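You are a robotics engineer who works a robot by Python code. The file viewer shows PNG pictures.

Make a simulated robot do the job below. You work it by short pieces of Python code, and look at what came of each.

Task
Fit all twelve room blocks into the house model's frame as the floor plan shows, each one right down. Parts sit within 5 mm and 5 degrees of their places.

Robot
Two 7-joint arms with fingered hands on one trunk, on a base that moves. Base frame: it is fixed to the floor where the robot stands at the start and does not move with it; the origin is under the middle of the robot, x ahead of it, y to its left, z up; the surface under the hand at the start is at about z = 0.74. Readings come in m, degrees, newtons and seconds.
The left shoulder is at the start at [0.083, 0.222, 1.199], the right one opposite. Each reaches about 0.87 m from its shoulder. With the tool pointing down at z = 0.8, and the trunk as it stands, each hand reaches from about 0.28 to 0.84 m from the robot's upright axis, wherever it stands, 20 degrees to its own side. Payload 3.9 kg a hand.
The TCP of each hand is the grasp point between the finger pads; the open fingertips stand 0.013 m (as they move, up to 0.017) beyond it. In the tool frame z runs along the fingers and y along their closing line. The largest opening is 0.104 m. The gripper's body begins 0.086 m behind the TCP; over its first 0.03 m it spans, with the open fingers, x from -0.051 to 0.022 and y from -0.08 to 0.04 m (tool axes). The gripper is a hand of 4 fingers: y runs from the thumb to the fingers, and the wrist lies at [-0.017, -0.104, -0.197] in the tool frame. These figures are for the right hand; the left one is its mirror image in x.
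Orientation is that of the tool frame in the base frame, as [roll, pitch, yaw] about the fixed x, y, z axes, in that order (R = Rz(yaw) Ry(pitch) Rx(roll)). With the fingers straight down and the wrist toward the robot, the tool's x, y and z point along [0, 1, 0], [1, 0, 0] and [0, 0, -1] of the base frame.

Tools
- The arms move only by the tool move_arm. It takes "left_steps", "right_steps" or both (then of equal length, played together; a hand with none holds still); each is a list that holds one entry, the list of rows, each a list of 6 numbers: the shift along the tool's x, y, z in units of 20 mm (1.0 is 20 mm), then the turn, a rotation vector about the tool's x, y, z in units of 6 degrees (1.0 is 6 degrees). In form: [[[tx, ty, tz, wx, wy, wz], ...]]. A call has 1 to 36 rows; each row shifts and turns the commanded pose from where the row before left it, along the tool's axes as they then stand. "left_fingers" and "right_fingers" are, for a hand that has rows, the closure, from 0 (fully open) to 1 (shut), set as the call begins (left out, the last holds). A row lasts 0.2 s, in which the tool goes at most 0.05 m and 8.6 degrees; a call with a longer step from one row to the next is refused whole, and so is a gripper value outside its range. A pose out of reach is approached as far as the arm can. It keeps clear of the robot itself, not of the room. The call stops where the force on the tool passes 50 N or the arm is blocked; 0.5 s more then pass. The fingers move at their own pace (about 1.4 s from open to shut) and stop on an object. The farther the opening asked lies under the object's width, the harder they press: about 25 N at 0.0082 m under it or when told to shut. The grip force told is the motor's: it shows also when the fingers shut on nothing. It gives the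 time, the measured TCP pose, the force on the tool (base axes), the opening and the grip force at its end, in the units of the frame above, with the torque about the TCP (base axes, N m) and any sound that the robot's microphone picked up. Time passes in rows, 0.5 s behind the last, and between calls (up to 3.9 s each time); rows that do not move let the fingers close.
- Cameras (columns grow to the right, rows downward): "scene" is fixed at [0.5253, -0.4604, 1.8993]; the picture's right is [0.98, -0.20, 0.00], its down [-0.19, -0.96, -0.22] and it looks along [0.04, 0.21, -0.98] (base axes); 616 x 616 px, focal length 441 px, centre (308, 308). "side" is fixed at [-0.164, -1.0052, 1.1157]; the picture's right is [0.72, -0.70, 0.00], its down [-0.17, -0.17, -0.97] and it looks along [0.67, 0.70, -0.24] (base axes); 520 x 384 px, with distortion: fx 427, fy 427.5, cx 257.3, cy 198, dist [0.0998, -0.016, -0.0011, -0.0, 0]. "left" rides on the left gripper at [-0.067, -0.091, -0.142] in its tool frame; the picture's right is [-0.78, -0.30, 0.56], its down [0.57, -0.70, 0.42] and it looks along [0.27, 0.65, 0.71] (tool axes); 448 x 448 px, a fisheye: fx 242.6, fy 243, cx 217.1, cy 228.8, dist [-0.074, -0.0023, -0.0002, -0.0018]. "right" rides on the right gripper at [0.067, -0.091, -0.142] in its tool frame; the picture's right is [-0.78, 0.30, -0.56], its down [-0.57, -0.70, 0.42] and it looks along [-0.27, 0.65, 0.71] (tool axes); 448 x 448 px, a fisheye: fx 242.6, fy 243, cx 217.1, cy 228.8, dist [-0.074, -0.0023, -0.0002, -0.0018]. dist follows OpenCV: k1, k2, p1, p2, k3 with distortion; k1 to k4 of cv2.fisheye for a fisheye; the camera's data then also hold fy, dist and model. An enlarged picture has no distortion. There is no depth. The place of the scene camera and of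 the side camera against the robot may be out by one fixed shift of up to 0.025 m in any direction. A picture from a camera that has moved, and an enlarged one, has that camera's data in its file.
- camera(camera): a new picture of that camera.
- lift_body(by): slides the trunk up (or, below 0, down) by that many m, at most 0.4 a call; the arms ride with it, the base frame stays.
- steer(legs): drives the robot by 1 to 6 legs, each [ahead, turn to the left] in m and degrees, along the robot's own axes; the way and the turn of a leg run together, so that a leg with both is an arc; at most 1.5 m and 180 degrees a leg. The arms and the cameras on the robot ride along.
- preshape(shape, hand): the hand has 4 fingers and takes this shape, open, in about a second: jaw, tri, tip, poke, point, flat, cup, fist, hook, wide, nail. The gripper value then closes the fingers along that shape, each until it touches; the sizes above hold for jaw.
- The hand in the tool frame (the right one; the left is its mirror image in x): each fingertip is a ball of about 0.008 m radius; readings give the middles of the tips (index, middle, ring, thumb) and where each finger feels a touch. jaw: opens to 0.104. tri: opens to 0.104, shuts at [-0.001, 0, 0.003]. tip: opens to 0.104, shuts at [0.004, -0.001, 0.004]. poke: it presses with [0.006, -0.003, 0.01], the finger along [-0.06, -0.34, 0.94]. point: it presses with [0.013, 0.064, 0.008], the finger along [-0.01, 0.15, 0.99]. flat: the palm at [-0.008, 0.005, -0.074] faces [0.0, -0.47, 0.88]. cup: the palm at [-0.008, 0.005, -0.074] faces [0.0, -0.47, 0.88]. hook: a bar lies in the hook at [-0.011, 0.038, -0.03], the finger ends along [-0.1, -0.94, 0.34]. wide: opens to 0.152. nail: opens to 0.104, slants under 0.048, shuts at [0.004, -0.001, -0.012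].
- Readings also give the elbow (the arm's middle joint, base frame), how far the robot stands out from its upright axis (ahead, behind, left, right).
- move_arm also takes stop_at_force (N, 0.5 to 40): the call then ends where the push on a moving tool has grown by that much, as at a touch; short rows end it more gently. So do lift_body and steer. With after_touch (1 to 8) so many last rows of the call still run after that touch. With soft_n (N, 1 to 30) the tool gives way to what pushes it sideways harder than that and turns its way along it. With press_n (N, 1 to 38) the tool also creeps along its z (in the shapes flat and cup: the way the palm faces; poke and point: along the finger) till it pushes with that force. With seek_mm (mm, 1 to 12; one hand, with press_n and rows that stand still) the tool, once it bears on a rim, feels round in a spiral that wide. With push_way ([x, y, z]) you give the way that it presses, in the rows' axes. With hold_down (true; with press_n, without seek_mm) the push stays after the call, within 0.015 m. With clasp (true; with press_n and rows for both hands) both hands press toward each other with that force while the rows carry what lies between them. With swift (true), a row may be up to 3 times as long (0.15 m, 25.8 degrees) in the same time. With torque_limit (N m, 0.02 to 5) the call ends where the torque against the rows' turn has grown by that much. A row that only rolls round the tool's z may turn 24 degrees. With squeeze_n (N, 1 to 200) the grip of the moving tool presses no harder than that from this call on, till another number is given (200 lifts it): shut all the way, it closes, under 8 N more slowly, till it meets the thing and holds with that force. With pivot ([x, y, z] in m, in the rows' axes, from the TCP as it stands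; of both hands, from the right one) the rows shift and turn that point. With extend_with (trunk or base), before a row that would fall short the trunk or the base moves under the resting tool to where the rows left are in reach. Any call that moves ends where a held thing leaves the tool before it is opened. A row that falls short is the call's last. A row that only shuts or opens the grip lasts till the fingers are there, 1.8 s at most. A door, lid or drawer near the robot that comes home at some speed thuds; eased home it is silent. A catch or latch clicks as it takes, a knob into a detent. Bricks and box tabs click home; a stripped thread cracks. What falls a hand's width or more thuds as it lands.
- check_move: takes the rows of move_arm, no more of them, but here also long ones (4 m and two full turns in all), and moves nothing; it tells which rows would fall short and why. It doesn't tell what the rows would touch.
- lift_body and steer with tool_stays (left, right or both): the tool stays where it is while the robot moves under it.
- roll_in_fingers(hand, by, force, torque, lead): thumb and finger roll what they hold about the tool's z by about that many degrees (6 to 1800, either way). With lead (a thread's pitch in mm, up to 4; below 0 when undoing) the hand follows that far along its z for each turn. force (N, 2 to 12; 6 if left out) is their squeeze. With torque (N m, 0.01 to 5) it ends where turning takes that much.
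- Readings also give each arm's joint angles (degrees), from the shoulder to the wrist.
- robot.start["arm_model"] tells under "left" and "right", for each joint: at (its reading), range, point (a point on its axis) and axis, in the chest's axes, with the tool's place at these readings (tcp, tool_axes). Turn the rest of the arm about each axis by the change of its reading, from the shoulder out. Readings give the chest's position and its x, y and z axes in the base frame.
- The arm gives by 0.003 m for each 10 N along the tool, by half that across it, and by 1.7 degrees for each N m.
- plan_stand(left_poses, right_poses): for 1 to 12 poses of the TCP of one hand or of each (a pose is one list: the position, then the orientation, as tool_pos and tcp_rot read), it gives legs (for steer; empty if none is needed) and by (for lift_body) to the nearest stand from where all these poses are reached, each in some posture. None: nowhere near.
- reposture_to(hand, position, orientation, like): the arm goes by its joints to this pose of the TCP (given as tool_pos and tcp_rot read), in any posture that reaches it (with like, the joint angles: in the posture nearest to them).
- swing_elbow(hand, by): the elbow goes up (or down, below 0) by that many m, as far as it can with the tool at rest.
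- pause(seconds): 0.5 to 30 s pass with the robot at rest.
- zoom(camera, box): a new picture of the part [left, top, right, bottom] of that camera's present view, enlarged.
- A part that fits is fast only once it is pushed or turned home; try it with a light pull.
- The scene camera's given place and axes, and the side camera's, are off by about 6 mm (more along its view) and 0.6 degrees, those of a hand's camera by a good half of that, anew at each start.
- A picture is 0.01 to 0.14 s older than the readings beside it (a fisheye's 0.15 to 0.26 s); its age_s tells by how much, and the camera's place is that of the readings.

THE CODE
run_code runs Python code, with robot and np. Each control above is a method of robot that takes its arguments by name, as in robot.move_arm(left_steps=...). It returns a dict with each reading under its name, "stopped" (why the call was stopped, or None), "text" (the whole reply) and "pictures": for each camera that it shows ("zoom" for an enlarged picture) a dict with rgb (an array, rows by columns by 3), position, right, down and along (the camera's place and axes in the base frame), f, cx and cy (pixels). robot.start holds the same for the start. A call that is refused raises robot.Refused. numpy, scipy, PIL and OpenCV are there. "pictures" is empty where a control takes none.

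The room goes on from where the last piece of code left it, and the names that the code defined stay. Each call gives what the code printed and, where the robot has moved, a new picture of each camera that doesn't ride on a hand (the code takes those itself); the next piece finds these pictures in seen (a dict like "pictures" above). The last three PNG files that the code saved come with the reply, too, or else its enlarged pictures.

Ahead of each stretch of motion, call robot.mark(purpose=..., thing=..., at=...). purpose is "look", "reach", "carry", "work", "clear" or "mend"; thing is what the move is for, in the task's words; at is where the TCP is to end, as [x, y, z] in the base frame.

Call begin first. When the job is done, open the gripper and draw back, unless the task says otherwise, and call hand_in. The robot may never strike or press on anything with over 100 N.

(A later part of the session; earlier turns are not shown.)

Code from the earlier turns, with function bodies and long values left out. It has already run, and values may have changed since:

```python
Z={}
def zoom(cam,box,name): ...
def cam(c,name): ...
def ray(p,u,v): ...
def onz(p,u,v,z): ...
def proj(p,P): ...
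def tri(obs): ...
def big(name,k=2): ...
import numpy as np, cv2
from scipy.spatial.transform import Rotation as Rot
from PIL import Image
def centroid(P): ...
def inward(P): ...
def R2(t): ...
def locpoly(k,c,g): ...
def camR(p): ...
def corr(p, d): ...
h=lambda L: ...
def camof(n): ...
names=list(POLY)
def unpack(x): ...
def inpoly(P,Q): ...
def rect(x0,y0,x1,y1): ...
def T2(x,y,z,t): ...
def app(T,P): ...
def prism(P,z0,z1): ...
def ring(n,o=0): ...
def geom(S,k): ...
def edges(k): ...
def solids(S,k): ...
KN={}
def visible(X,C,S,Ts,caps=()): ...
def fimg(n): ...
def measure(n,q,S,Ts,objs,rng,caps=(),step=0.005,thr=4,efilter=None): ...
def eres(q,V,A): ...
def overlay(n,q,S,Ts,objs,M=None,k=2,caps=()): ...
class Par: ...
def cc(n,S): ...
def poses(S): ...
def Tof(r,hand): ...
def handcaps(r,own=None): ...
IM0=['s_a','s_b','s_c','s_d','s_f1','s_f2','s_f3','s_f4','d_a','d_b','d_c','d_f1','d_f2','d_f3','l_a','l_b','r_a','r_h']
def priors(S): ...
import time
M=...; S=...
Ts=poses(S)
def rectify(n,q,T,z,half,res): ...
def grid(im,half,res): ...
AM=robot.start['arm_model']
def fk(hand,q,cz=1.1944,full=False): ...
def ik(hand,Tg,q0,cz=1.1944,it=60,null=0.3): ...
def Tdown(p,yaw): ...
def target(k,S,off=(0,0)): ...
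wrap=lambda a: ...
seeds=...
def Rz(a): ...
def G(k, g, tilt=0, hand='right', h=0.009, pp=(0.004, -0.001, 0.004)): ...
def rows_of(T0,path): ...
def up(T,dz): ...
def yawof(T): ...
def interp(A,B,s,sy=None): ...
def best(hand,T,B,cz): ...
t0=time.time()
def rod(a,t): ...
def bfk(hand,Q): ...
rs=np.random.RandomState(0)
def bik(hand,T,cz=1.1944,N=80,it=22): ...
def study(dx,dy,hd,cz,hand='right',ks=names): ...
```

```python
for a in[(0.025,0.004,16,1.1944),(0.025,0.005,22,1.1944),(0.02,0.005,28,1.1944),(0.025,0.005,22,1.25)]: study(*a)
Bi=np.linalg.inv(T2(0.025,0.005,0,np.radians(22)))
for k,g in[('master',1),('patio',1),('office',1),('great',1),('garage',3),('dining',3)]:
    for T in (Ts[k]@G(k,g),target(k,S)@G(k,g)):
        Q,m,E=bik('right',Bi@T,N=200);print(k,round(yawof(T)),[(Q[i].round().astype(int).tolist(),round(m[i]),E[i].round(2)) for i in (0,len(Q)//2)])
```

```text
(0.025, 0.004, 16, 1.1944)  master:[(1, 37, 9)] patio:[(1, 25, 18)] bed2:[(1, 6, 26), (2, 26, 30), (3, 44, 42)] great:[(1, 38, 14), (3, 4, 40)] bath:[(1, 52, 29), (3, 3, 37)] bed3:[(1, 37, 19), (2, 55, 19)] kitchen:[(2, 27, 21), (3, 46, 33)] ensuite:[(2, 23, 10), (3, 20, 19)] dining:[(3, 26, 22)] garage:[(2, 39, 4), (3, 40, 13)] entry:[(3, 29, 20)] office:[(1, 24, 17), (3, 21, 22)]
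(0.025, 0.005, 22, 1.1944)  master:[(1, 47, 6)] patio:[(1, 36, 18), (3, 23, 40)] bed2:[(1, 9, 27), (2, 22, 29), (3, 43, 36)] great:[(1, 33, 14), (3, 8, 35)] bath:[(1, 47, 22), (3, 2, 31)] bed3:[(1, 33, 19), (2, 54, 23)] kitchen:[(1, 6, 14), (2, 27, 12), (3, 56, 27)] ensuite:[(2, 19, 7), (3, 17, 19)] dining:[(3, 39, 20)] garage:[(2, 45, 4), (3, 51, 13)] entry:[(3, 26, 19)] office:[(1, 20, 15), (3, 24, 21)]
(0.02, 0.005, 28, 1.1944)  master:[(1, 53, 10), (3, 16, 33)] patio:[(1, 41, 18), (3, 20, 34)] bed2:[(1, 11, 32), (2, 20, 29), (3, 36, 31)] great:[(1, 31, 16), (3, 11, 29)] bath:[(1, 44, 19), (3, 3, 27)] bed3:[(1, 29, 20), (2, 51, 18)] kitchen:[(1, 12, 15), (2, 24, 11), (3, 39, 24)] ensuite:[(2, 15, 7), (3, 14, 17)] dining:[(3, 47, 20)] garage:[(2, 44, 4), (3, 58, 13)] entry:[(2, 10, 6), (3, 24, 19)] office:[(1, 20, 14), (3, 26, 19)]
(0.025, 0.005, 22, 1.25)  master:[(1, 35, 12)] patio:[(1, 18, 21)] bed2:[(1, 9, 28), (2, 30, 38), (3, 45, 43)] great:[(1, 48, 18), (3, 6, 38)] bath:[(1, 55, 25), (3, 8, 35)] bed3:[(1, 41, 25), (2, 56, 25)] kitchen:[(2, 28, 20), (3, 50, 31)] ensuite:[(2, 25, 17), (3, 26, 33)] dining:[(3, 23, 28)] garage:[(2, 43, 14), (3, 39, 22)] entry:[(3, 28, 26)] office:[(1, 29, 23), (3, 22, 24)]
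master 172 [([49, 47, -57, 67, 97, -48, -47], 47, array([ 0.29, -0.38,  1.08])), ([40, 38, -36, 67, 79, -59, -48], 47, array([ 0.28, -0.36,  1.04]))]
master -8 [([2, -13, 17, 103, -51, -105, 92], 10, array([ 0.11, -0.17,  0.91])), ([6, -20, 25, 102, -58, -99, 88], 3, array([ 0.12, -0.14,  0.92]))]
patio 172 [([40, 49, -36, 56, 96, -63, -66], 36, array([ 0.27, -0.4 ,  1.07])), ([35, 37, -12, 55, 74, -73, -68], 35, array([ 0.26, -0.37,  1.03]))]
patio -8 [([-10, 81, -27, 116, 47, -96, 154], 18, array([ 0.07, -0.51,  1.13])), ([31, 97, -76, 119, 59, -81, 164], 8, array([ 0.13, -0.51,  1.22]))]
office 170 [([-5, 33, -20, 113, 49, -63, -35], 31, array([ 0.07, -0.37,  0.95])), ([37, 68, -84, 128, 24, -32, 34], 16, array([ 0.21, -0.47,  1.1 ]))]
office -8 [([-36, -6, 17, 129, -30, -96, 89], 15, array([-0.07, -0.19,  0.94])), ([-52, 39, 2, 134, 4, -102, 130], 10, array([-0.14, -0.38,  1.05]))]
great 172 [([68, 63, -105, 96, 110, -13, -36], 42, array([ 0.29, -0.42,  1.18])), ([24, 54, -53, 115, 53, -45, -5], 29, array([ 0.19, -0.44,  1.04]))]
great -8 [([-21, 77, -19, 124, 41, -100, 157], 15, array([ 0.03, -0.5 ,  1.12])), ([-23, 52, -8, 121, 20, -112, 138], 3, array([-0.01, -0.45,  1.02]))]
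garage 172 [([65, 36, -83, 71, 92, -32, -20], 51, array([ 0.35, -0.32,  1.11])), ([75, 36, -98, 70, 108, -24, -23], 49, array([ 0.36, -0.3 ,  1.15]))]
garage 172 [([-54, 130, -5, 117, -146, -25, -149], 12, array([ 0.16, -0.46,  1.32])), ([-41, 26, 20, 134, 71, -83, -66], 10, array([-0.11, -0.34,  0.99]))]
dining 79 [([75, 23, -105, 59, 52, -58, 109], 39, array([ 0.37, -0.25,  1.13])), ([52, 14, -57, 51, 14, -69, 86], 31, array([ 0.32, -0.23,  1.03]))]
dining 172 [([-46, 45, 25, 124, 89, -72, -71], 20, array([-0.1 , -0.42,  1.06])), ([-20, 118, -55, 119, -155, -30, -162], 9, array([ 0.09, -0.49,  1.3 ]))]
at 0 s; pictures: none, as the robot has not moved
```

```python
def bik(hand,T,cz=1.1944,N=120,it=22,br=-1):
    rg=np.array(AM[hand]['range']);Q=np.c_[rs.uniform(-30,100,N),rs.uniform(-10,130,N),rs.uniform(-120,20,N),rs.uniform(50,120,N),rs.uniform(-100,160,N),rs.uniform(-90,-40,N),rs.uniform(-140,140,N)]
    tg=T[:3,3]-[0,0,cz]
    for n in range(it):
        p,R,P,A=bfk(hand,Q);e=np.c_[tg-p,0.3*Rot.from_matrix(T[:3,:3]@R.transpose(0,2,1)).as_rotvec()]
        J=np.concatenate([np.cross(A,p[:,None]-P),0.3*A],2).transpose(0,2,1)
        dq=np.einsum('nji,nj->ni',J,np.linalg.solve(J@J.transpose(0,2,1)+1e-4*np.eye(6),e[...,None])[...,0])
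        dq*=np.minimum(1,0.5/(abs(dq).max(1)+1e-9))[:,None];Q=Q+np.degrees(dq)
    Q=wrap(Q);fl=Q[:,5]*br<0;Q[fl,4]=wrap(Q[fl,4]+180);Q[fl,5]*=-1;Q[fl,6]=wrap(Q[fl,6]+180)
    mg=np.minimum(Q-rg[:,0],rg[:,1]-Q);mg[:,3]=np.minimum(Q[:,3]-20,mg[:,3]);mg=mg.min(1)
    ok=(np.linalg.norm(e,axis=1)<0.002)&(mg>0)
    o=np.argsort(-mg[ok]);return Q[ok][o],mg[ok][o],P[ok][o,3]+[0,0,cz]
Bi=np.linalg.inv(T2(0.025,0.004,0,np.radians(18)))
for k in names:
    print(k)
    for g in range(4):
        s=[]
        for T in (Ts[k]@G(k,g),target(k,S)@G(k,g)):
            o=[]
            for br in(-1,1):
                Q,m,E=bik('right',Bi@T,br=br);o.append((round(m[0]),Q[0].round().astype(int).tolist()) if len(m) else None)
            s.append((round(yawof(T)),o))
        if all(any(o) for y,o in s): print('  ',g,s[0],'\n       ->',s[1])
```

```text
master
   0 (82, [(54, [61, 44, -90, 82, 33, -61, 103]), (33, [70, 42, -89, 67, -131, 55, -94])]) 
       -> (262, [(35, [66, 77, -96, 94, 122, -79, -137]), (38, [72, 76, -105, 93, -55, 77, 41])])
   1 (172, [(41, [52, 39, -57, 61, 96, -50, -49]), (41, [52, 39, -57, 61, -85, 50, 131])]) 
       -> (-8, [(16, [50, 77, -78, 100, 64, -94, 156]), (24, [57, 79, -95, 120, -115, 91, -3])])
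patio
   0 (82, [(60, [43, 56, -69, 84, 28, -55, 85]), (21, [78, 57, -122, 86, -143, 38, -65])]) 
       -> (262, [(23, [38, 82, -65, 85, 110, -92, -148]), (35, [69, 82, -108, 83, -54, 80, 25])])
   1 (172, [(29, [46, 42, -38, 49, 94, -64, -68]), (29, [46, 42, -38, 49, -85, 64, 112])]) 
       -> (-8, [(29, [37, 90, -69, 98, 62, -84, 143]), (27, [26, 90, -66, 117, -124, 88, -19])])
   3 (-8, [(8, [72, 19, -106, 28, 89, -88, 143]), (8, [72, 19, -106, 28, -91, 88, -37])]) 
       -> (172, [(47, [-19, 70, 6, 93, 108, -68, -80]), (56, [-8, 89, -35, 76, -32, 55, 65])])
bed2
   0 (265, [(42, [70, 57, -95, 95, 121, -73, -118]), (44, [74, 56, -100, 95, -56, 71, 60])]) 
       -> (262, [(20, [68, 16, 118, 81, -103, -95, 117]), (35, [66, 87, -111, 79, -55, 80, 14])])
   1 (-5, [(7, [87, 44, -118, 111, 89, -82, -165]), (29, [87, 44, -118, 111, -91, 82, 15])]) 
       -> (-8, [(37, [9, 98, -46, 97, 62, -76, 135]), (44, [35, 100, -76, 98, -115, 71, -42])])
   2 (85, [(25, [-20, 2, -23, 119, -28, -71, 41]), (18, [93, 54, -128, 120, -146, 62, -45])]) 
       -> (82, [(32, [27, 115, -81, 108, 13, -11, 109]), (33, [28, 114, -96, 100, 109, 11, 11])])
   3 (175, [(46, [1, 50, -19, 98, 79, -60, -59]), (44, [25, 75, -59, 100, -73, 33, 119])]) 
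       -> (172, [(40, [-23, 71, 11, 82, 114, -75, -93]), (53, [-13, 94, -23, 78, -34, 61, 73])])
great
   0 (82, [(32, [64, 42, -86, 103, 33, -83, 111]), (21, [87, 37, -125, 115, -143, 71, -33])]) 
       -> (262, [(29, [32, 89, -63, 99, 111, -86, -143]), (39, [69, 89, -108, 98, -58, 76, 31])])
   1 (172, [(52, [49, 57, -76, 92, 90, -31, -30]), (33, [72, 57, -109, 93, -63, 12, 139])]) 
       -> (-8, [(14, [-4, -9, 21, 108, -45, -100, 84]), (36, [57, 93, -96, 108, -115, 79, -27])])
   2 (262, [(40, [74, 34, -92, 75, 124, -75, -111]), (43, [82, 32, -104, 73, -44, 70, 64])]) 
       -> (82, [(23, [-16, 115, -53, 121, -26, -29, 148]), (18, [-48, 57, 22, 116, -138, 43, -147])])
   3 (-8, [(6, [99, 9, -139, 62, 131, -76, 166]), (28, [88, 19, -112, 83, -77, 87, 12])]) 
       -> (172, [(38, [-27, 54, 19, 105, 94, -77, -75]), (47, [-17, 100, -39, 91, -16, 44, 55])])
bath
   0 (82, [(49, [74, 46, -96, 91, 42, -66, 106]), (34, [87, 41, -113, 90, -129, 58, -65])]) 
       -> (262, [(20, [-1, 86, -27, 94, 102, -95, -152]), (38, [62, 95, -106, 94, -59, 77, 21])])
   1 (172, [(53, [44, 52, -64, 73, 103, -41, -54]), (55, [61, 56, -92, 76, -51, 27, 116])]) 
       -> (-8, [(30, [0, 101, -40, 106, 61, -75, 142]), (37, [-12, 98, -26, 106, -121, 78, -40])])
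   2 (262, [(23, [69, 23, -80, 43, 116, -92, -127]), (23, [69, 23, -78, 43, -66, 92, 54])]) 
       -> (82, [(26, [59, 121, -115, 117, 5, -16, 111]), (29, [21, 118, -95, 109, 118, 19, 1])])
   3 (-8, [(17, [85, 16, -122, 43, 109, -88, 155]), (27, [85, 20, -113, 67, -79, 88, -3])]) 
       -> (172, [(34, [-32, 59, 24, 94, 102, -80, -88]), (43, [-21, 104, -26, 88, -19, 53, 64])])
bed3
   0 (17, [(21, [63, 51, -83, 81, 56, -94, 141]), (34, [81, 47, -110, 80, -106, 81, -34])]) 
       -> (262, [(20, [-29, 83, -2, 103, 97, -95, -152]), (40, [49, 103, -107, 85, -58, 73, 0])])
   1 (107, [(42, [18, 65, -36, 102, 38, -50, 44]), (24, [38, 74, -63, 103, -140, 43, -120])]) 
       -> (-8, [(18, [-45, 56, 3, 126, 20, -97, 134]), (30, [-24, 111, -27, 114, -118, 65, -30])])
   2 (197, [(55, [39, 63, -54, 87, 109, -60, -74]), (59, [62, 67, -87, 85, -48, 48, 96])]) 
       -> (82, [(21, [56, 3, 121, 119, -13, -94, -92]), (26, [10, 121, -93, 112, 106, 27, 12])])
   3 (-73, [(24, [72, 42, -96, 64, 116, -91, -148]), (29, [84, 36, -118, 61, -44, 83, 24])]) 
       -> (172, [(26, [-40, 48, 34, 101, 97, -86, -91]), (35, [13, 112, -74, 93, -4, 51, 47])])
kitchen
   0 (262, [(27, [73, 4, -83, 54, 115, -76, -98]), (27, [73, 4, -82, 54, -65, 76, 82])]) 
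       -> (262, [(29, [4, 94, -38, 108, 108, -85, -143]), (40, [55, 97, -105, 89, -59, 75, 12])])
   2 (82, [(28, [82, 5, -109, 91, 51, -85, 144]), (28, [81, 5, -108, 91, -131, 86, -37])]) 
       -> (82, [(18, [50, 120, -128, 122, -45, -28, 154]), (23, [-32, 123, -48, 121, 135, 33, -8])])
   3 (172, [(51, [60, 28, -79, 83, 61, -38, 9]), (22, [101, 14, -125, 82, -110, 7, -129])]) 
       -> (172, [(31, [-35, 44, 28, 111, 90, -84, -79]), (35, [4, 112, -75, 103, 5, 41, 33])])
ensuite
   0 (172, [(28, [8, 74, -45, 116, 81, -33, -38]), (28, [17, 79, -56, 116, -96, 27, 144])]) 
       -> (262, [(31, [79, 82, -115, 113, 122, -66, -130]), (40, [55, 83, -96, 94, -62, 75, 34])])
   1 (262, [(44, [66, 60, -102, 95, 120, -65, -125]), (43, [55, 60, -88, 94, -68, 72, 59])]) 
       -> (-8, [(9, [92, 70, -138, 133, 72, -75, -163]), (13, [36, 76, -66, 114, -121, 102, -14])])
   2 (-8, [(22, [95, 35, -125, 122, 96, -72, -149]), (22, [90, 38, -120, 122, -88, 78, 32])]) 
       -> (82, [(10, [-32, 85, -6, 134, 20, -57, 85]), (4, [-32, 84, -6, 134, -160, 57, -95])])
   3 (82, [(19, [-37, 0, -36, 125, -44, -68, 49]), (19, [-38, -2, -35, 125, 136, 66, -133])]) 
       -> (172, [(23, [-21, 22, 26, 106, 65, -92, -84]), (37, [-27, 88, -18, 107, -52, 35, 88])])
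dining
   3 (79, [(31, [79, 14, -114, 51, 62, -53, 107]), (30, [78, 14, -110, 50, -121, 55, -74])]) 
       -> (172, [(23, [-43, 62, 12, 101, 107, -60, -93]), (29, [-36, 115, -32, 115, 14, 28, 30])])
garage
   2 (82, [(43, [72, 20, -100, 70, 42, -68, 113]), (32, [78, 19, -107, 71, -132, 64, -63])]) 
       -> (82, [(4, [-53, 9, 17, 140, 19, -55, 10]), (4, [-46, 90, -27, 140, 160, 56, -63])])
   3 (172, [(44, [66, 28, -80, 64, 93, -35, -24]), (32, [84, 24, -110, 60, -44, 23, 140])]) 
       -> (172, [(13, [-10, 112, -36, 131, 144, -16, -88]), (19, [-47, 78, 1, 112, -64, 40, 91])])
entry
   0 (154, [(56, [45, 33, -58, 81, 52, -45, 6]), (26, [82, 35, -106, 79, -109, 20, -146])]) 
       -> (262, [(22, [-28, 84, -6, 122, 97, -90, -134]), (41, [16, 102, -65, 103, -67, 72, 22])])
   1 (244, [(29, [61, 10, -57, 49, 94, -84, -95]), (29, [61, 10, -57, 49, -86, 84, 85])]) 
       -> (-8, [(13, [-32, -7, 3, 128, -39, -102, 94]), (17, [-12, 96, -30, 127, -127, 89, -19])])
   3 (64, [(29, [78, 15, -105, 85, 53, -86, 143]), (34, [84, 14, -112, 86, -120, 81, -33])]) 
       -> (172, [(20, [-45, 36, 29, 124, 86, -82, -78]), (28, [-8, 119, -51, 116, 1, 33, 48])])
office
   0 (80, [(31, [82, 33, -107, 112, 44, -84, 138]), (26, [98, 22, -121, 110, -125, 72, -30])]) 
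       -> (262, [(27, [-37, 97, -4, 117, 106, -79, -145]), (42, [1, 105, -55, 99, -64, 72, 12])])
   1 (170, [(33, [39, 61, -70, 111, 63, -34, -4]), (30, [83, 56, -114, 112, -134, 15, -139])]) 
       -> (-8, [(17, [-49, 76, 11, 125, 39, -93, 140]), (20, [-37, 106, -12, 124, -124, 75, -21])])
   2 (260, [(45, [64, 42, -93, 80, 119, -69, -115]), (45, [71, 42, -102, 81, -53, 64, 62])]) 
       -> (82, [(16, [-50, -1, 45, 123, 53, -56, -30]), (21, [-37, 126, -55, 123, 122, 43, 4])])
   3 (-10, [(22, [80, 25, -103, 101, 95, -93, -150]), (31, [89, 21, -111, 101, -77, 84, 29])]) 
       -> (172, [(23, [-43, 33, 36, 117, 87, -91, -86]), (29, [19, 118, -81, 108, -2, 41, 45])])
at 0 s; pictures: none, as the robot has not moved
```

```python
def show(r,hand='right'):
    print('stopped',r['stopped'],'t',r['time_s'],'pos',r[hand+'_tool_pos'],'rot',r[hand+'_tcp_rot'],'F',r[hand+'_contact_force'],'gap',r[hand+'_finger_gap'],'gf',r[hand+'_gripper_force'],'q',r[hand+'_joint angles'],'chest',r['chest position'])
robot.mark(purpose='reach',thing='BED 2 block',at=[0.576,-0.247,1.012])
r=robot.steer(legs=[[0.025,18]]);print(r['text'])
r=robot.preshape(shape='tip',hand='right');print(r['text'])
LAST=r
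```

```text
time_s: 1.9
left_tool_pos: [0.5124, 0.2609, 0.9813]
left_tcp_rot: [-180.0, 0.0, 108.2]
left_contact_force: [-1.1, -0.3, 0.2]
left_torque: [-0.05, -0.01, -0.02]
left_finger_gap: 0.1036
left_gripper_force: 0.1
left_shape: jaw
left_fingertips: [[-0.0124, 0.0596, 0.0034], [0.0109, 0.0589, 0.0048], [0.0355, 0.0602, 0.0001], [-0.0001, -0.0589, 0.0008]]
left_joint angles: [38.5, 42.9, -43.1, 125.1, 27.9, -95.3, 63.7]
left_elbow: [0.1617, 0.451, 1.0417]
right_tool_pos: [0.5753, -0.2469, 1.013]
right_tcp_rot: [-180.0, 0.0, 108.1]
right_contact_force: [-0.3, 0.1, 0.5]
right_torque: [0.0, 0.0, -0.01]
right_finger_gap: 0.1039
right_gripper_force: 0.1
right_shape: jaw
right_fingertips: [[0.0119, 0.059, 0.0034], [-0.0112, 0.0606, 0.0036], [-0.035, 0.0603, 0.0001], [-0.0007, -0.0595, 0.0013]]
right_joint angles: [8.3, 146.6, -47.3, 130.2, 10.0, 5.6, 116.6]
right_elbow: [0.2144, -0.3548, 1.4261]
trunk travel left (down, up): [-0.648, 0.292]
robot x, y, heading: [0.0224, 0.0013, 18.0]
stands out: [0.622, 0.235, 0.458, 0.504]
chest position: [0.0255, 0.0048, 1.1945]
chest axes: [[0.9505, 0.3106, -0.0005], [-0.3106, 0.9505, -0.0003], [0.0004, 0.0005, 1.0]]
time_s: 2.8
left_tool_pos: [0.512, 0.2607, 0.9816]
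left_tcp_rot: [-180.0, 0.0, 108.2]
left_contact_force: [0.4, -0.3, -0.2]
left_torque: [-0.02, 0.0, -0.01]
left_finger_gap: 0.1036
left_gripper_force: 0.0
left_shape: jaw
left_fingertips: [[-0.0124, 0.0596, 0.0034], [0.0109, 0.0589, 0.0048], [0.0355, 0.0602, 0.0001], [-0.0001, -0.0589, 0.0008]]
left_joint angles: [38.5, 43.0, -43.1, 125.1, 28.0, -95.3, 63.7]
left_elbow: [0.1617, 0.451, 1.0417]
right_tool_pos: [0.5752, -0.2471, 1.0131]
right_tcp_rot: [-180.0, 0.0, 108.1]
right_contact_force: [-0.6, -0.1, 0.0]
right_torque: [0.04, 0.0, -0.01]
right_finger_gap: 0.0978
right_gripper_force: 0.0
right_shape: tip
right_fingertips: [[0.0115, 0.0574, 0.0024], [-0.011, -0.0029, -0.0422], [-0.0302, -0.0071, -0.0504], [-0.0007, -0.0595, 0.0013]]
right_joint angles: [8.3, 146.6, -47.3, 130.2, 10.1, 5.6, 116.6]
right_elbow: [0.215, -0.3553, 1.4272]
trunk travel left (down, up): [-0.648, 0.292]
robot x, y, heading: [0.0224, 0.0013, 18.0]
stands out: [0.621, 0.235, 0.458, 0.504]
chest position: [0.0243, 0.0044, 1.1944]
chest axes: [[0.9503, 0.3112, -0.0001], [-0.3112, 0.9503, 0.0001], [0.0001, -0.0001, 1.0]]
at 3 s; pictures: scene, side
```

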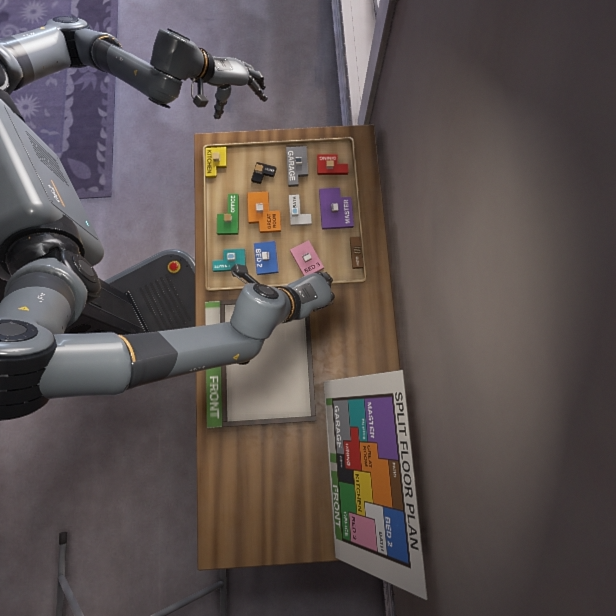

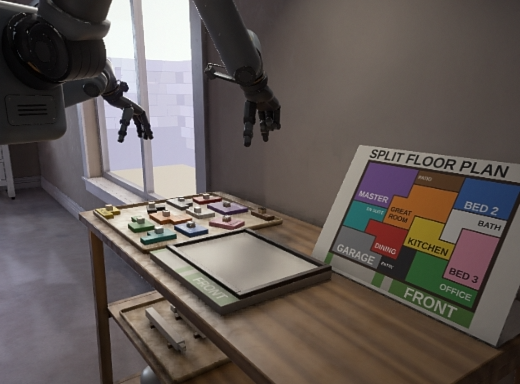

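```python
BASE={c:robot.start['pictures'][c] for c in('scene','side')}
SETS={0:dict(r=robot.start,ims=IM0,M=M)}
PFX={'scene':'s','side':'d','left':'l','right':'r'}
def fixcam(p,c,S):
    q=corr(p,S[c])
    if c in('scene','side'): q['position']=q['position']+S['sh']
    return q
def shot(c,P,name,pad=3):
    p=BASE[c];uv=proj(fixcam(p,c,S),np.array(P));H,W=p['rgb'].shape[:2]
    lo=uv.min(0)-pad;hi=uv.max(0)+pad;cen=(lo+hi)/2;w=max(hi[0]-lo[0],(hi[1]-lo[1])*W/H,W/6);hh=w*H/W
    w=min(w,W);hh=min(hh,H)
    x0=np.clip(cen[0]-w/2,0,W-w);y0=np.clip(cen[1]-hh/2,0,H-hh)
    r=robot.zoom(camera=c,box=[int(x0),int(y0),int(x0+w),int(y0+hh)]);n=PFX[c]+'_'+name;Z[n]=r['pictures']['zoom'];return n
def zbox(c,box,name):
    r=robot.zoom(camera=c,box=box);n=PFX[c]+'_'+name;Z[n]=r['pictures']['zoom'];return n
def around(p,a): return np.array(p)+np.array([[a,a,0],[a,-a,0],[-a,a,0],[-a,-a,0]])
BASE['right']=robot.camera(camera='right')['pictures']['right'];BASE['left']=robot.camera(camera='left')['pictures']['left']
ims=[zbox('scene',[198,135,301,238],'1a'),zbox('scene',[270,135,373,238],'1b'),zbox('scene',[195,335,298,438],'1c'),zbox('scene',[230,335,333,438],'1d'),
 zbox('right',[20,130,170,280],'1a'),zbox('right',[90,270,260,440],'1b'),zbox('right',[0,200,130,330],'1c'),zbox('left',[300,200,448,400],'1a')]
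SETS[1]=dict(r=LAST,ims=ims)
Ts=poses(S)
Image.fromarray(np.hstack([cv2.resize(BASE['right']['rgb'],(896,896)),cv2.resize(BASE['left']['rgb'],(896,896))])).save('a.png')
Image.fromarray(np.hstack([overlay(n,cc(n,S),S,Ts,names+['frame']) for n in['r_1a','r_1b']])).save('b.png')
Image.fromarray(grid(rectify('s_1a',cc('s_1a',S),Ts['kitchen'],0.016,0.025,0.000125),0.025,0.000125)).save('c.png')
CMD={h:Tof(LAST,h) for h in('left','right')}
def chk(seq,T0=None):
    T0=CMD['right'] if T0 is None else T0;path=[];cur=T0
    for T in seq:
        n=max(1,int(np.ceil(abs(yawof(T)-yawof(cur))/45)))
        path+=[interp(cur,T,(i+1)/n) for i in range(n)];cur=T
    r=robot.check_move(right_steps=[rows_of(T0,path)]);return r
def yawof(T): return wrap(np.degrees(np.arctan2(T[1,1],T[0,1]))-30)+120
def cyc(k,g,tilt=0):
    A=Ts[k]@G(k,g,tilt);B=target(k,S)@G(k,g,tilt);return [up(A,0.07),A,up(A,0.07),up(B,0.05),B,up(B,0.05)]
for k,g in[('bed2',3),('bed2',2),('master',0),('master',1),('garage',3),('office',0),('office',1),('office',2)]:
    print(k,g,chk(cyc(k,g))['text'])
```

```text
bed2 3 every row is in reach
right fingertips at the last pose, as now bent (base frame): [[0.513, -0.379, 0.833], [0.527, -0.443, 0.878], [0.545, -0.449, 0.887], [0.508, -0.498, 0.835]]
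bed2 2 right hand would fall short: row 1, 2, 3 (row 1: joint 1, 2 at its end (1 is at the shoulder); short by 0.026 m and 2.0 degrees; another posture of the arm reaches the last pose; with extend_with the robot looks for a place from which the rows are in reach)
right fingertips at the last pose, as now bent (base frame): [[0.572, -0.439, 0.834], [0.509, -0.453, 0.879], [0.502, -0.472, 0.888], [0.454, -0.435, 0.836]]
master 0 right hand would fall short: row 1, 2, 3, 4, 5, 6, 7, 8, 9 (row 1: joint 1, 2 at its end (1 is at the shoulder); short by 0.146 m and 11.0 degrees; another posture of the arm reaches the last pose; with extend_with the robot looks for a place from which the rows are in reach)
right fingertips at the last pose, as now bent (base frame): [[0.471, -0.238, 0.834], [0.535, -0.224, 0.879], [0.541, -0.206, 0.888], [0.59, -0.243, 0.836]]
master 1 right hand would fall short: row 2, 3, 4, 5, 6, 7, 8, 9, 10, 11 (row 2: joint 1, 2 at its end (1 is at the shoulder); short by 0.15 m and 26.0 degrees; another posture of the arm reaches the last pose; with extend_with the robot looks for a place from which the rows are in reach)
right fingertips at the last pose, as now bent (base frame): [[0.531, -0.298, 0.833], [0.517, -0.234, 0.878], [0.498, -0.228, 0.887], [0.535, -0.179, 0.835]]
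garage 3 right hand would fall short: row 2, 3, 4, 5 (row 2: joint 1, 2 at its end (1 is at the shoulder); short by 0.23 m and 30.0 degrees; another posture of the arm reaches the last pose; with extend_with the robot looks for a place from which the rows are in reach)
right fingertips at the last pose, as now bent (base frame): [[0.396, -0.161, 0.833], [0.411, -0.224, 0.878], [0.429, -0.231, 0.887], [0.392, -0.279, 0.835]]
office 0 right hand would fall short: row 1, 2, 3, 4, 5 (row 1: joint 2, 4 at its end (1 is at the shoulder); short by 0.285 m and 21.0 degrees; another posture of the arm reaches the last pose; with extend_with the robot looks for a place from which the rows are in reach)
right fingertips at the last pose, as now bent (base frame): [[0.307, -0.384, 0.833], [0.37, -0.369, 0.878], [0.377, -0.351, 0.887], [0.425, -0.388, 0.835]]
office 1 right hand would fall short: row 2, 3, 4, 5, 6, 7, 8, 9, 10 (row 2: joint 1, 2 at its end (1 is at the shoulder); short by 0.068 m and 11.0 degrees; another posture of the arm reaches the last pose; with extend_with the robot looks for a place from which the rows are in reach)
right fingertips at the last pose, as now bent (base frame): [[0.366, -0.443, 0.834], [0.351, -0.38, 0.879], [0.333, -0.373, 0.888], [0.37, -0.325, 0.836]]
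office 2 right hand would fall short: row 9, 10, 11, 12 (row 9: joint 3, 4 at its end (1 is at the shoulder); short by 0.029 m and 11.0 degrees; another posture of the arm reaches the last pose; with extend_with the robot looks for a place from which the rows are in reach)
right fingertips at the last pose, as now bent (base frame): [[0.425, -0.384, 0.834], [0.362, -0.398, 0.879], [0.355, -0.417, 0.888], [0.307, -0.38, 0.836]]
at 3 s; pictures: scene, side, a.png, b.png, c.png
```

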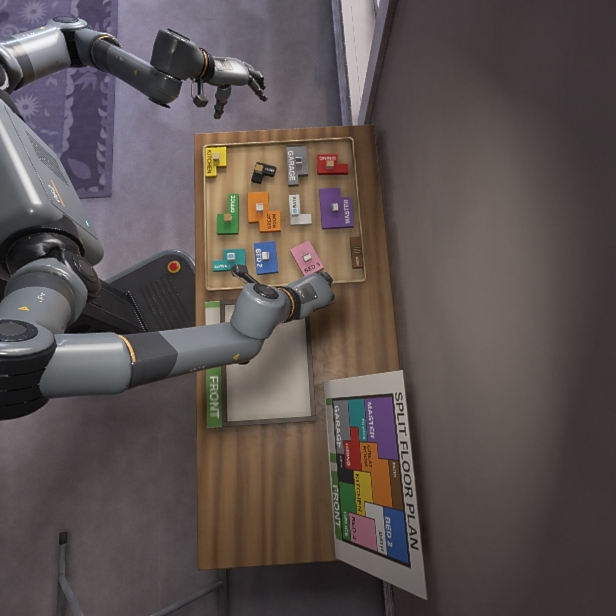

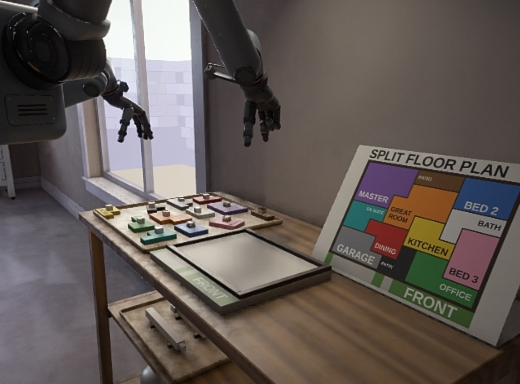

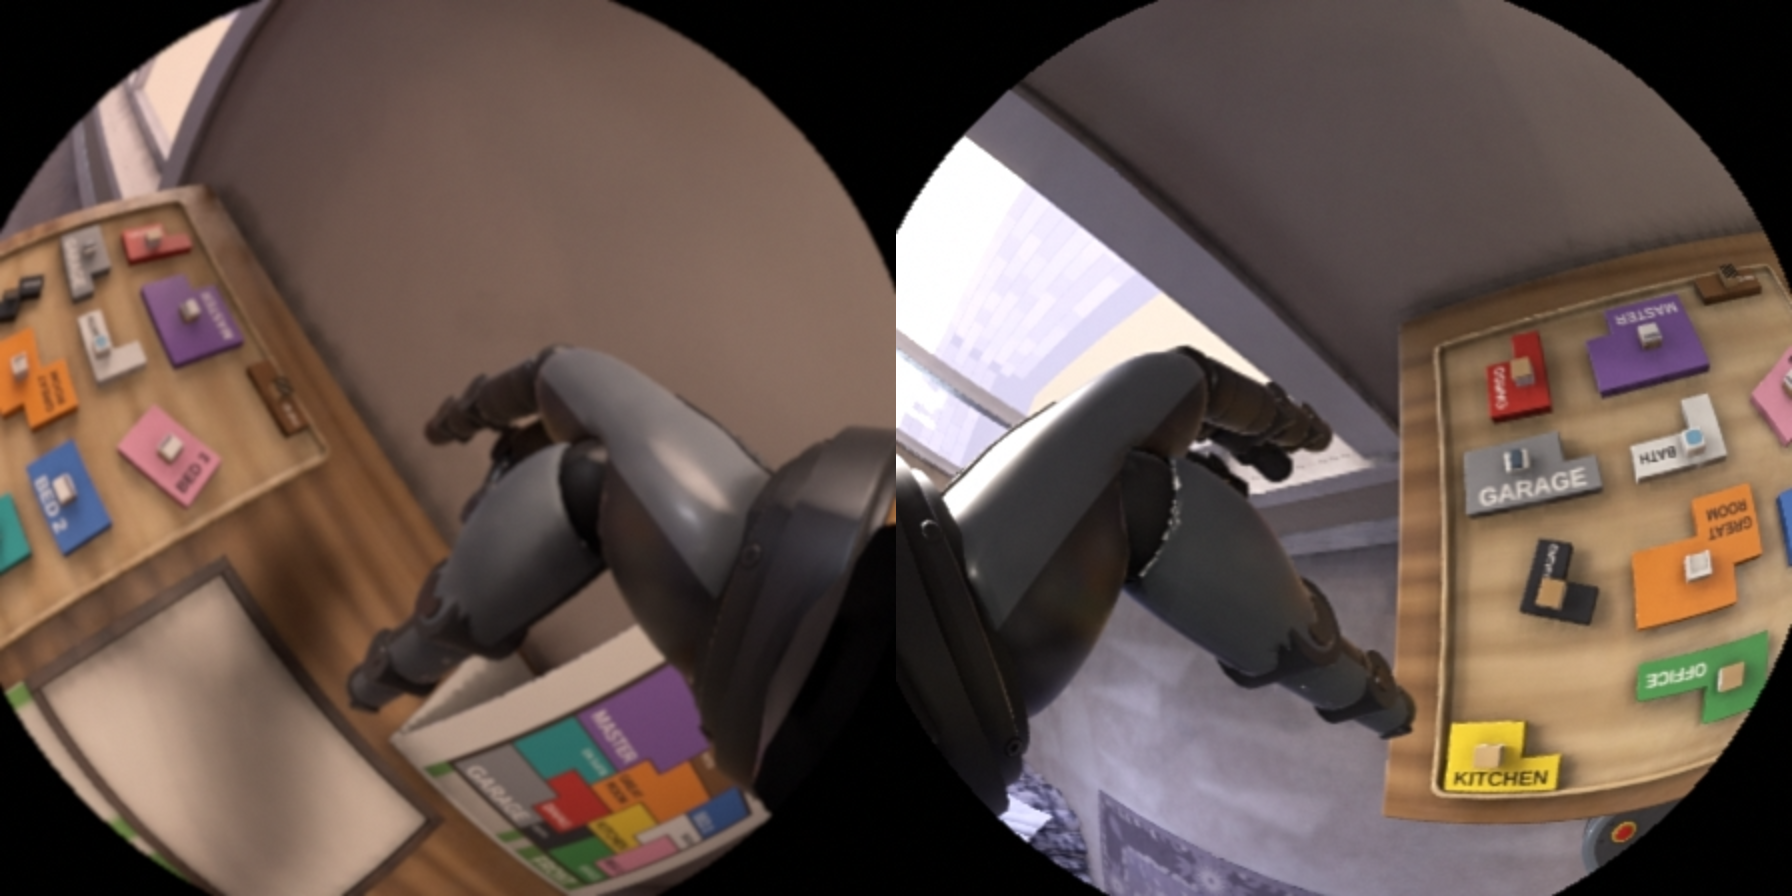

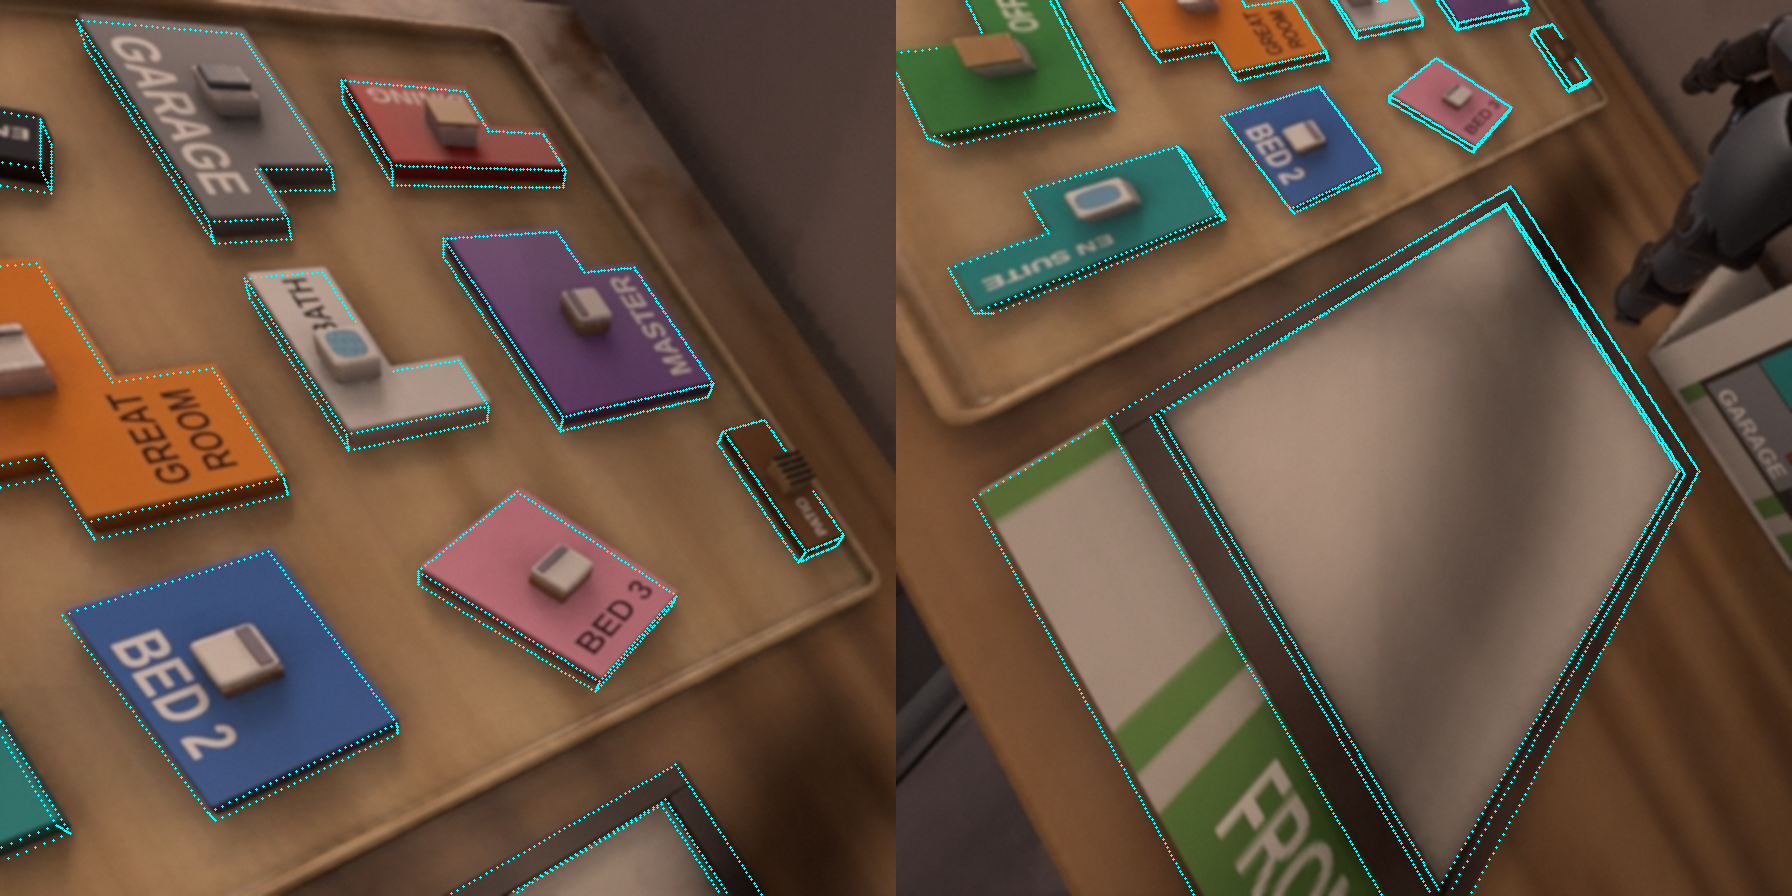

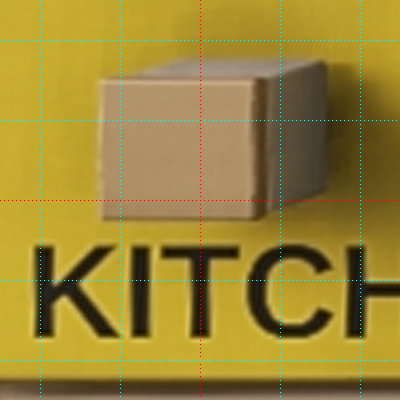

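```python
KN['kitchen']=np.array([-0.0026,0.0064])
A=Ts['bed2']@G('bed2',3);H=up(A,0.09)
Bm=T2(0.0243,0.0044,0,np.radians(18.13));Bi=np.linalg.inv(Bm)
Q,m,E=bik('right',Bi@H,N=300);o=np.argsort(E[:,2])
for i in o[::len(o)//8]: print(Q[i].round(),round(m[i]),app(Bm,E[i]))
like=[20,55,-45,105,70,-55,-30]
qs=ik('right',Bi@H,like,null=0)[0];print(qs)
for s in np.linspace(0,1,7):
    T,p,a=fk('right',np.array(LAST['right_joint angles'])*(1-s)+qs*s,full=True);T=Bm@T;print(T[:3,3],T[:3,2],app(Bm,p[3]))
```

```text
[   1.   -0.    6.  126.   37. -110.  -54.] 5 [ 0.1956 -0.1745  0.9061]
[ -3.  31.  -5. 128.  59. -89. -37.] 16 [ 0.2216 -0.3208  0.9446]
[  2.  63. -18. 129.  75. -62. -27.] 15 [ 0.2721 -0.4149  1.0548]
[ 11.  78. -30. 130.  82. -48. -24.] 14 [ 0.3012 -0.431   1.1253]
[ 21.  85. -43. 131.  86. -40. -23.] 13 [ 0.3177 -0.4299  1.1667]
[ 36.  90. -60. 132.  89. -34. -23.] 12 [ 0.3314 -0.4234  1.2009]
[ 52.  92. -78. 132.  91. -29. -23.] 12 [ 0.342  -0.4149  1.2272]
[ 67.  92. -95. 132.  93. -24. -23.] 12 [ 0.3504 -0.4059  1.2476]
[ 111.   81. -141.  129.  119.   -9.  -38.] 6 [ 0.3838 -0.346   1.3255]
[  8.2829  75.0065 -27.2849 130.1371  81.084  -50.9246 -24.6555]
[ 0.5757 -0.2464  1.0132] [ 0.001  -0.0002 -1.    ] [ 0.2141 -0.3544  1.4252]
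[ 0.602  -0.2229  0.9922] [ 0.0998 -0.0102 -0.995 ] [ 0.2356 -0.3921  1.3851]
[ 0.6143 -0.2036  0.9646] [ 0.1441 -0.0446 -0.9885] [ 0.2548 -0.4209  1.3373]
[ 0.6097 -0.181   0.9308] [ 0.1324 -0.0855 -0.9875] [ 0.2709 -0.4395  1.2838]
[ 0.5878 -0.1488  0.8966] [ 0.0861 -0.1084 -0.9904] [ 0.2834 -0.4473  1.2268]
[ 0.5508 -0.1046  0.8708] [ 0.0359 -0.0888 -0.9954] [ 0.2918 -0.444   1.1688]
[ 0.5034 -0.0503  0.8614] [-0.  0. -1.] [ 0.2958 -0.4297  1.112 ]
at 3 s; pictures: none, as the robot has not moved
```

```python
def eul(T): return Rot.from_matrix(T[:3,:3]).as_euler('xyz',degrees=True).tolist()
robot.mark(purpose='reach',thing='BED 2 block',at=A[:3,3].round(4).tolist())
r=robot.reposture_to(hand='right',position=H[:3,3].tolist(),orientation=eul(H),like=[18,65,-42,128,76,-50,-25]);show(r);LAST=r
CMD['right']=H.copy();print(H[:3,3],eul(H))
BASE['right']=robot.camera(camera='right')['pictures']['right']
ims=[zbox('right',[60,230,240,410],'2a'),zbox('right',[20,110,200,290],'2b'),zbox('right',[150,290,300,440],'2c')]
SETS[2]=dict(r=LAST,ims=ims)
Image.fromarray(cv2.resize(BASE['right']['rgb'],(896,896))).save('a.png')
Image.fromarray(np.hstack([overlay(n,cc(n,S),S,Ts,names+['frame']) for n in['r_2a','r_2b']])).save('b.png')
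for k,g in[('bed2',3),('master',0),('master',1),('patio',0),('patio',1),('garage',3),('office',0),('office',1),('office',2),('entry',3),('entry',0),('bed3',1),('bed3',2),('bath',1),('ensuite',3),('ensuite',0),('dining',3),('kitchen',3),('great',1),('great',0)]:
    print(k,g,chk(cyc(k,g))['text'].split('\n')[0][:170])
```

```text
stopped None t 5.9 pos [0.5036, -0.0485, 0.8625] rot [-179.7, -0.1, 175.4] F [-0.1, -0.5, 0.5] gap 0.0981 gf 0.1 q [12.5, 78.8, -32.3, 130.4, 83.0, -47.4, -23.8] chest [0.0255, 0.0036, 1.1931]
[ 0.5034 -0.0503  0.8614] [180.0, 0.0, 175.19505469585408]
bed2 3 every row is in reach
master 0 every row is in reach
master 1 every row is in reach
patio 0 every row is in reach
patio 1 every row is in reach
garage 3 every row is in reach
office 0 right hand would fall short: row 7, 8, 9, 10, 11, 12 (row 7: the arm would meet the robot's body; short by 0.08 m and 32.0 degrees; another posture of the arm reaches the
office 1 right hand would fall short: row 4, 5, 6, 7, 8, 9 (row 4: the arm would meet the robot's body; short by 0.011 m and 4.0 degrees; another posture of the arm reaches the la
office 2 right hand would fall short: row 7, 8 (row 7: joint 4, 5 at its end (1 is at the shoulder); short by 0.076 m and 29.0 degrees; another posture of the arm reaches the last
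entry 3 right hand would fall short: row 3, 4, 5 (row 3: the arm would meet the other arm; short by 0.015 m and 7.0 degrees; another posture of the arm reaches the last pose; wit
entry 0 every row is in reach
bed3 1 every row is in reach
bed3 2 every row is in reach
bath 1 every row is in reach
ensuite 3 right hand would fall short: row 6, 7, 8, 9 (row 6: the arm would meet the robot's body; short by 0.046 m and 23.0 degrees; another posture of the arm reaches the last po
ensuite 0 every row is in reach
dining 3 every row is in reach
kitchen 3 every row is in reach
great 1 every row is in reach
great 0 every row is in reach
at 6 s; pictures: scene, side, a.png, b.png
```

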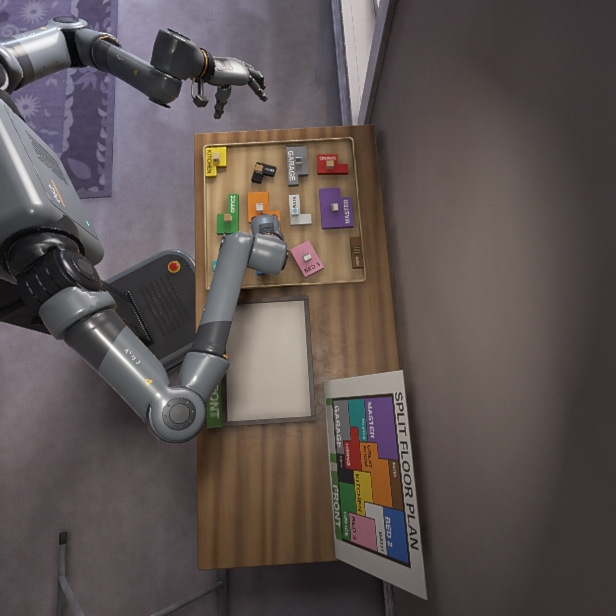

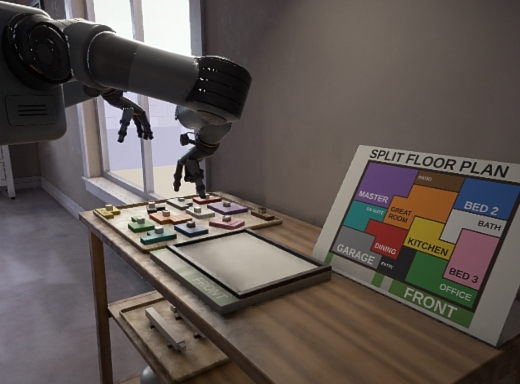

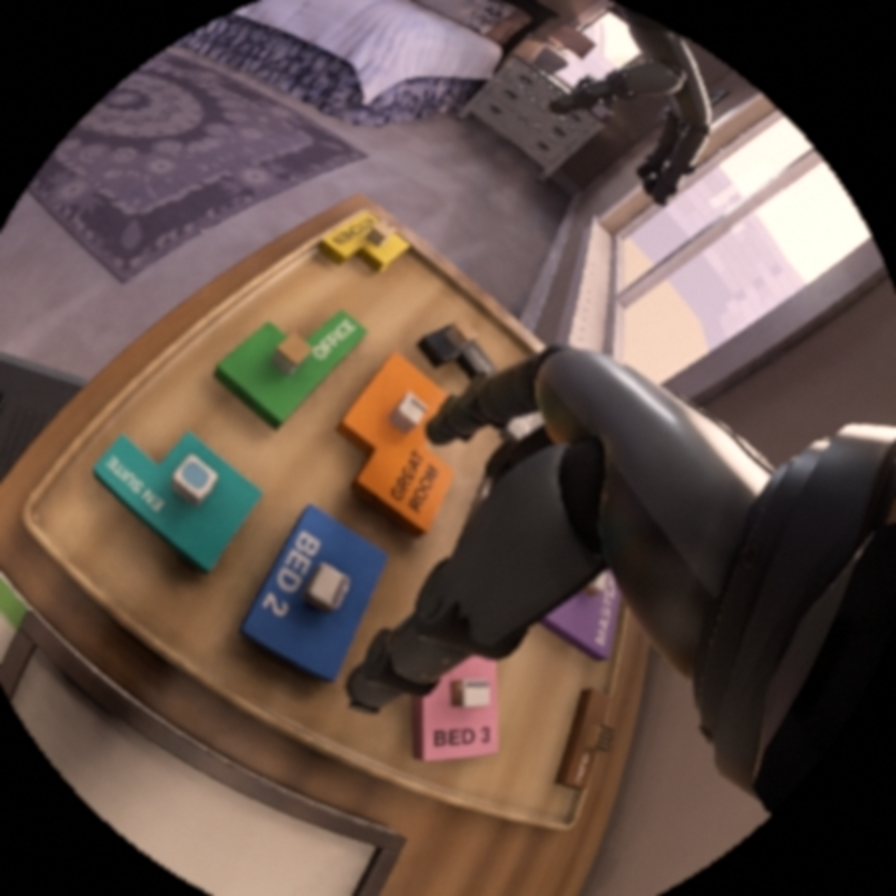

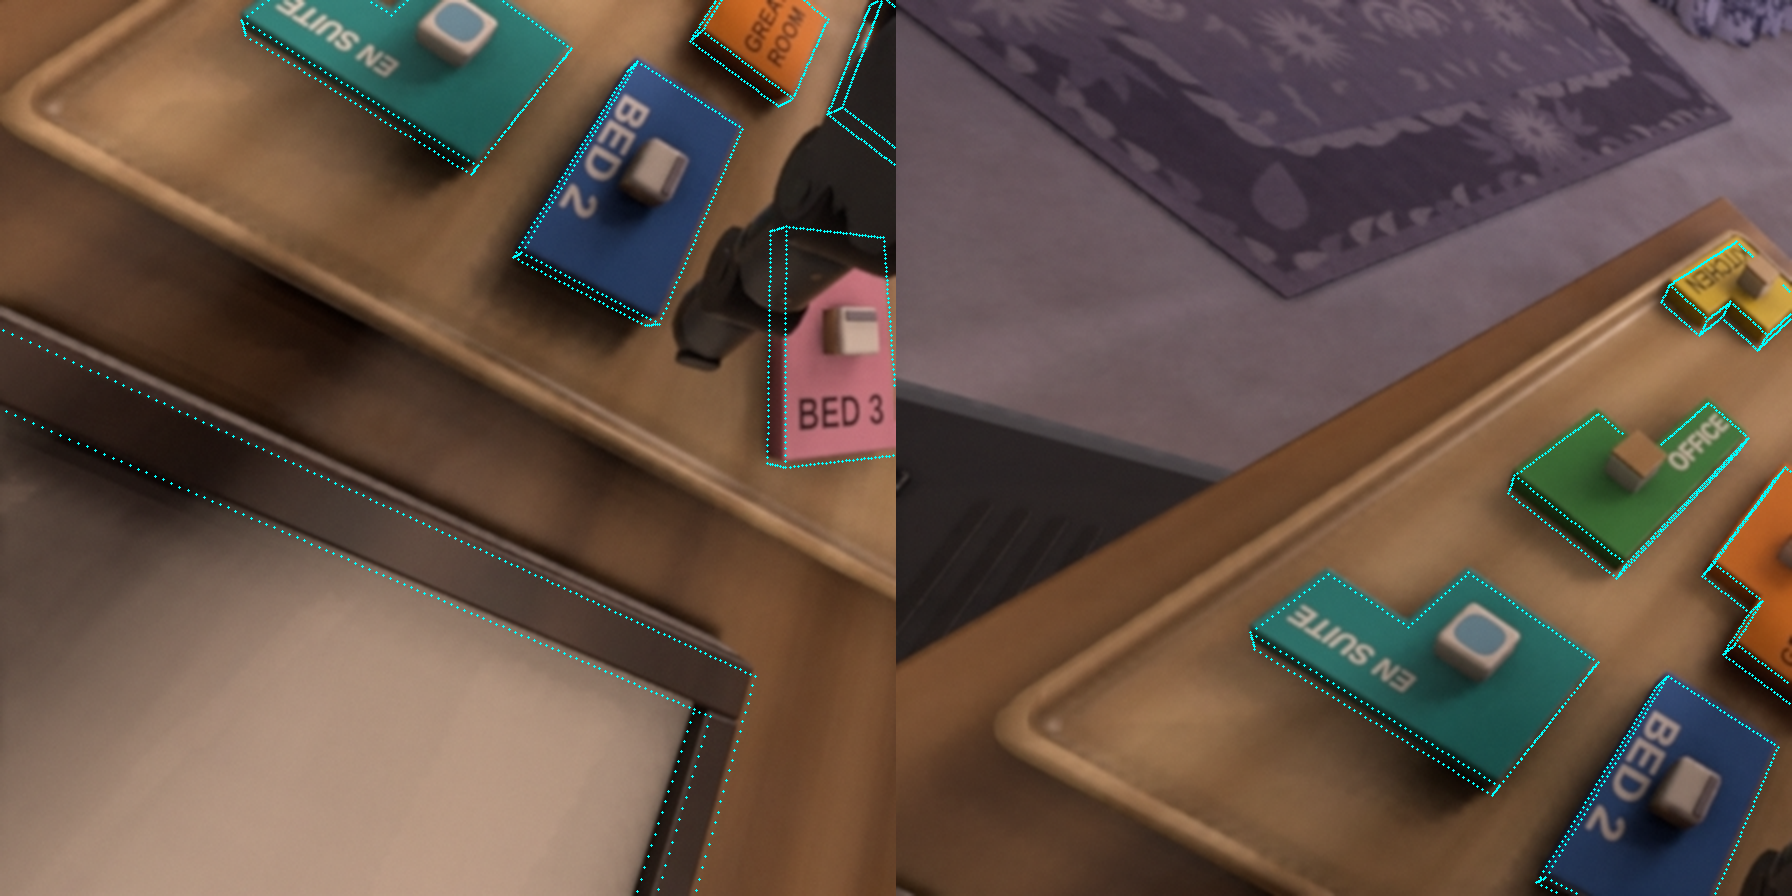

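```python
r=robot.camera(camera='right');print(r.keys());print(r['text'][:600]);print(r['pictures']['right']['position'],BASE['right']['position'],Z['r_2a']['position'])
def tool_from_cam(p):
    # nominal mounting, from the start picture
    return None
def camT(p):
    T=np.eye(4);T[:3,:3]=camR(p);T[:3,3]=p['position'];return T
for i,n in[(0,'r_a'),(1,'r_1a'),(2,'r_2a')]:
    X=np.linalg.inv(Tof(SETS[i]['r'],'right'))@camT(Z[n]);print(X[:3,3],np.degrees(Rot.from_matrix(X[:3,:3]).as_rotvec()))
```

```text
dict_keys(['stopped', 'text', 'taken', 'pictures'])
taken
[ 0.4296 -0.1354  1.0047] [ 0.4296 -0.1354  1.0047] [ 0.4296 -0.1354  1.0047]
[ 0.0662 -0.0909 -0.1428] [-36.0615  46.9614 139.845 ]
[ 0.0668 -0.0894 -0.1433] [-36.0059  46.972  139.7909]
[ 0.067  -0.0933 -0.1416] [-36.0057  47.0866 139.7778]
at 6 s; pictures: none, as the robot has not moved
```

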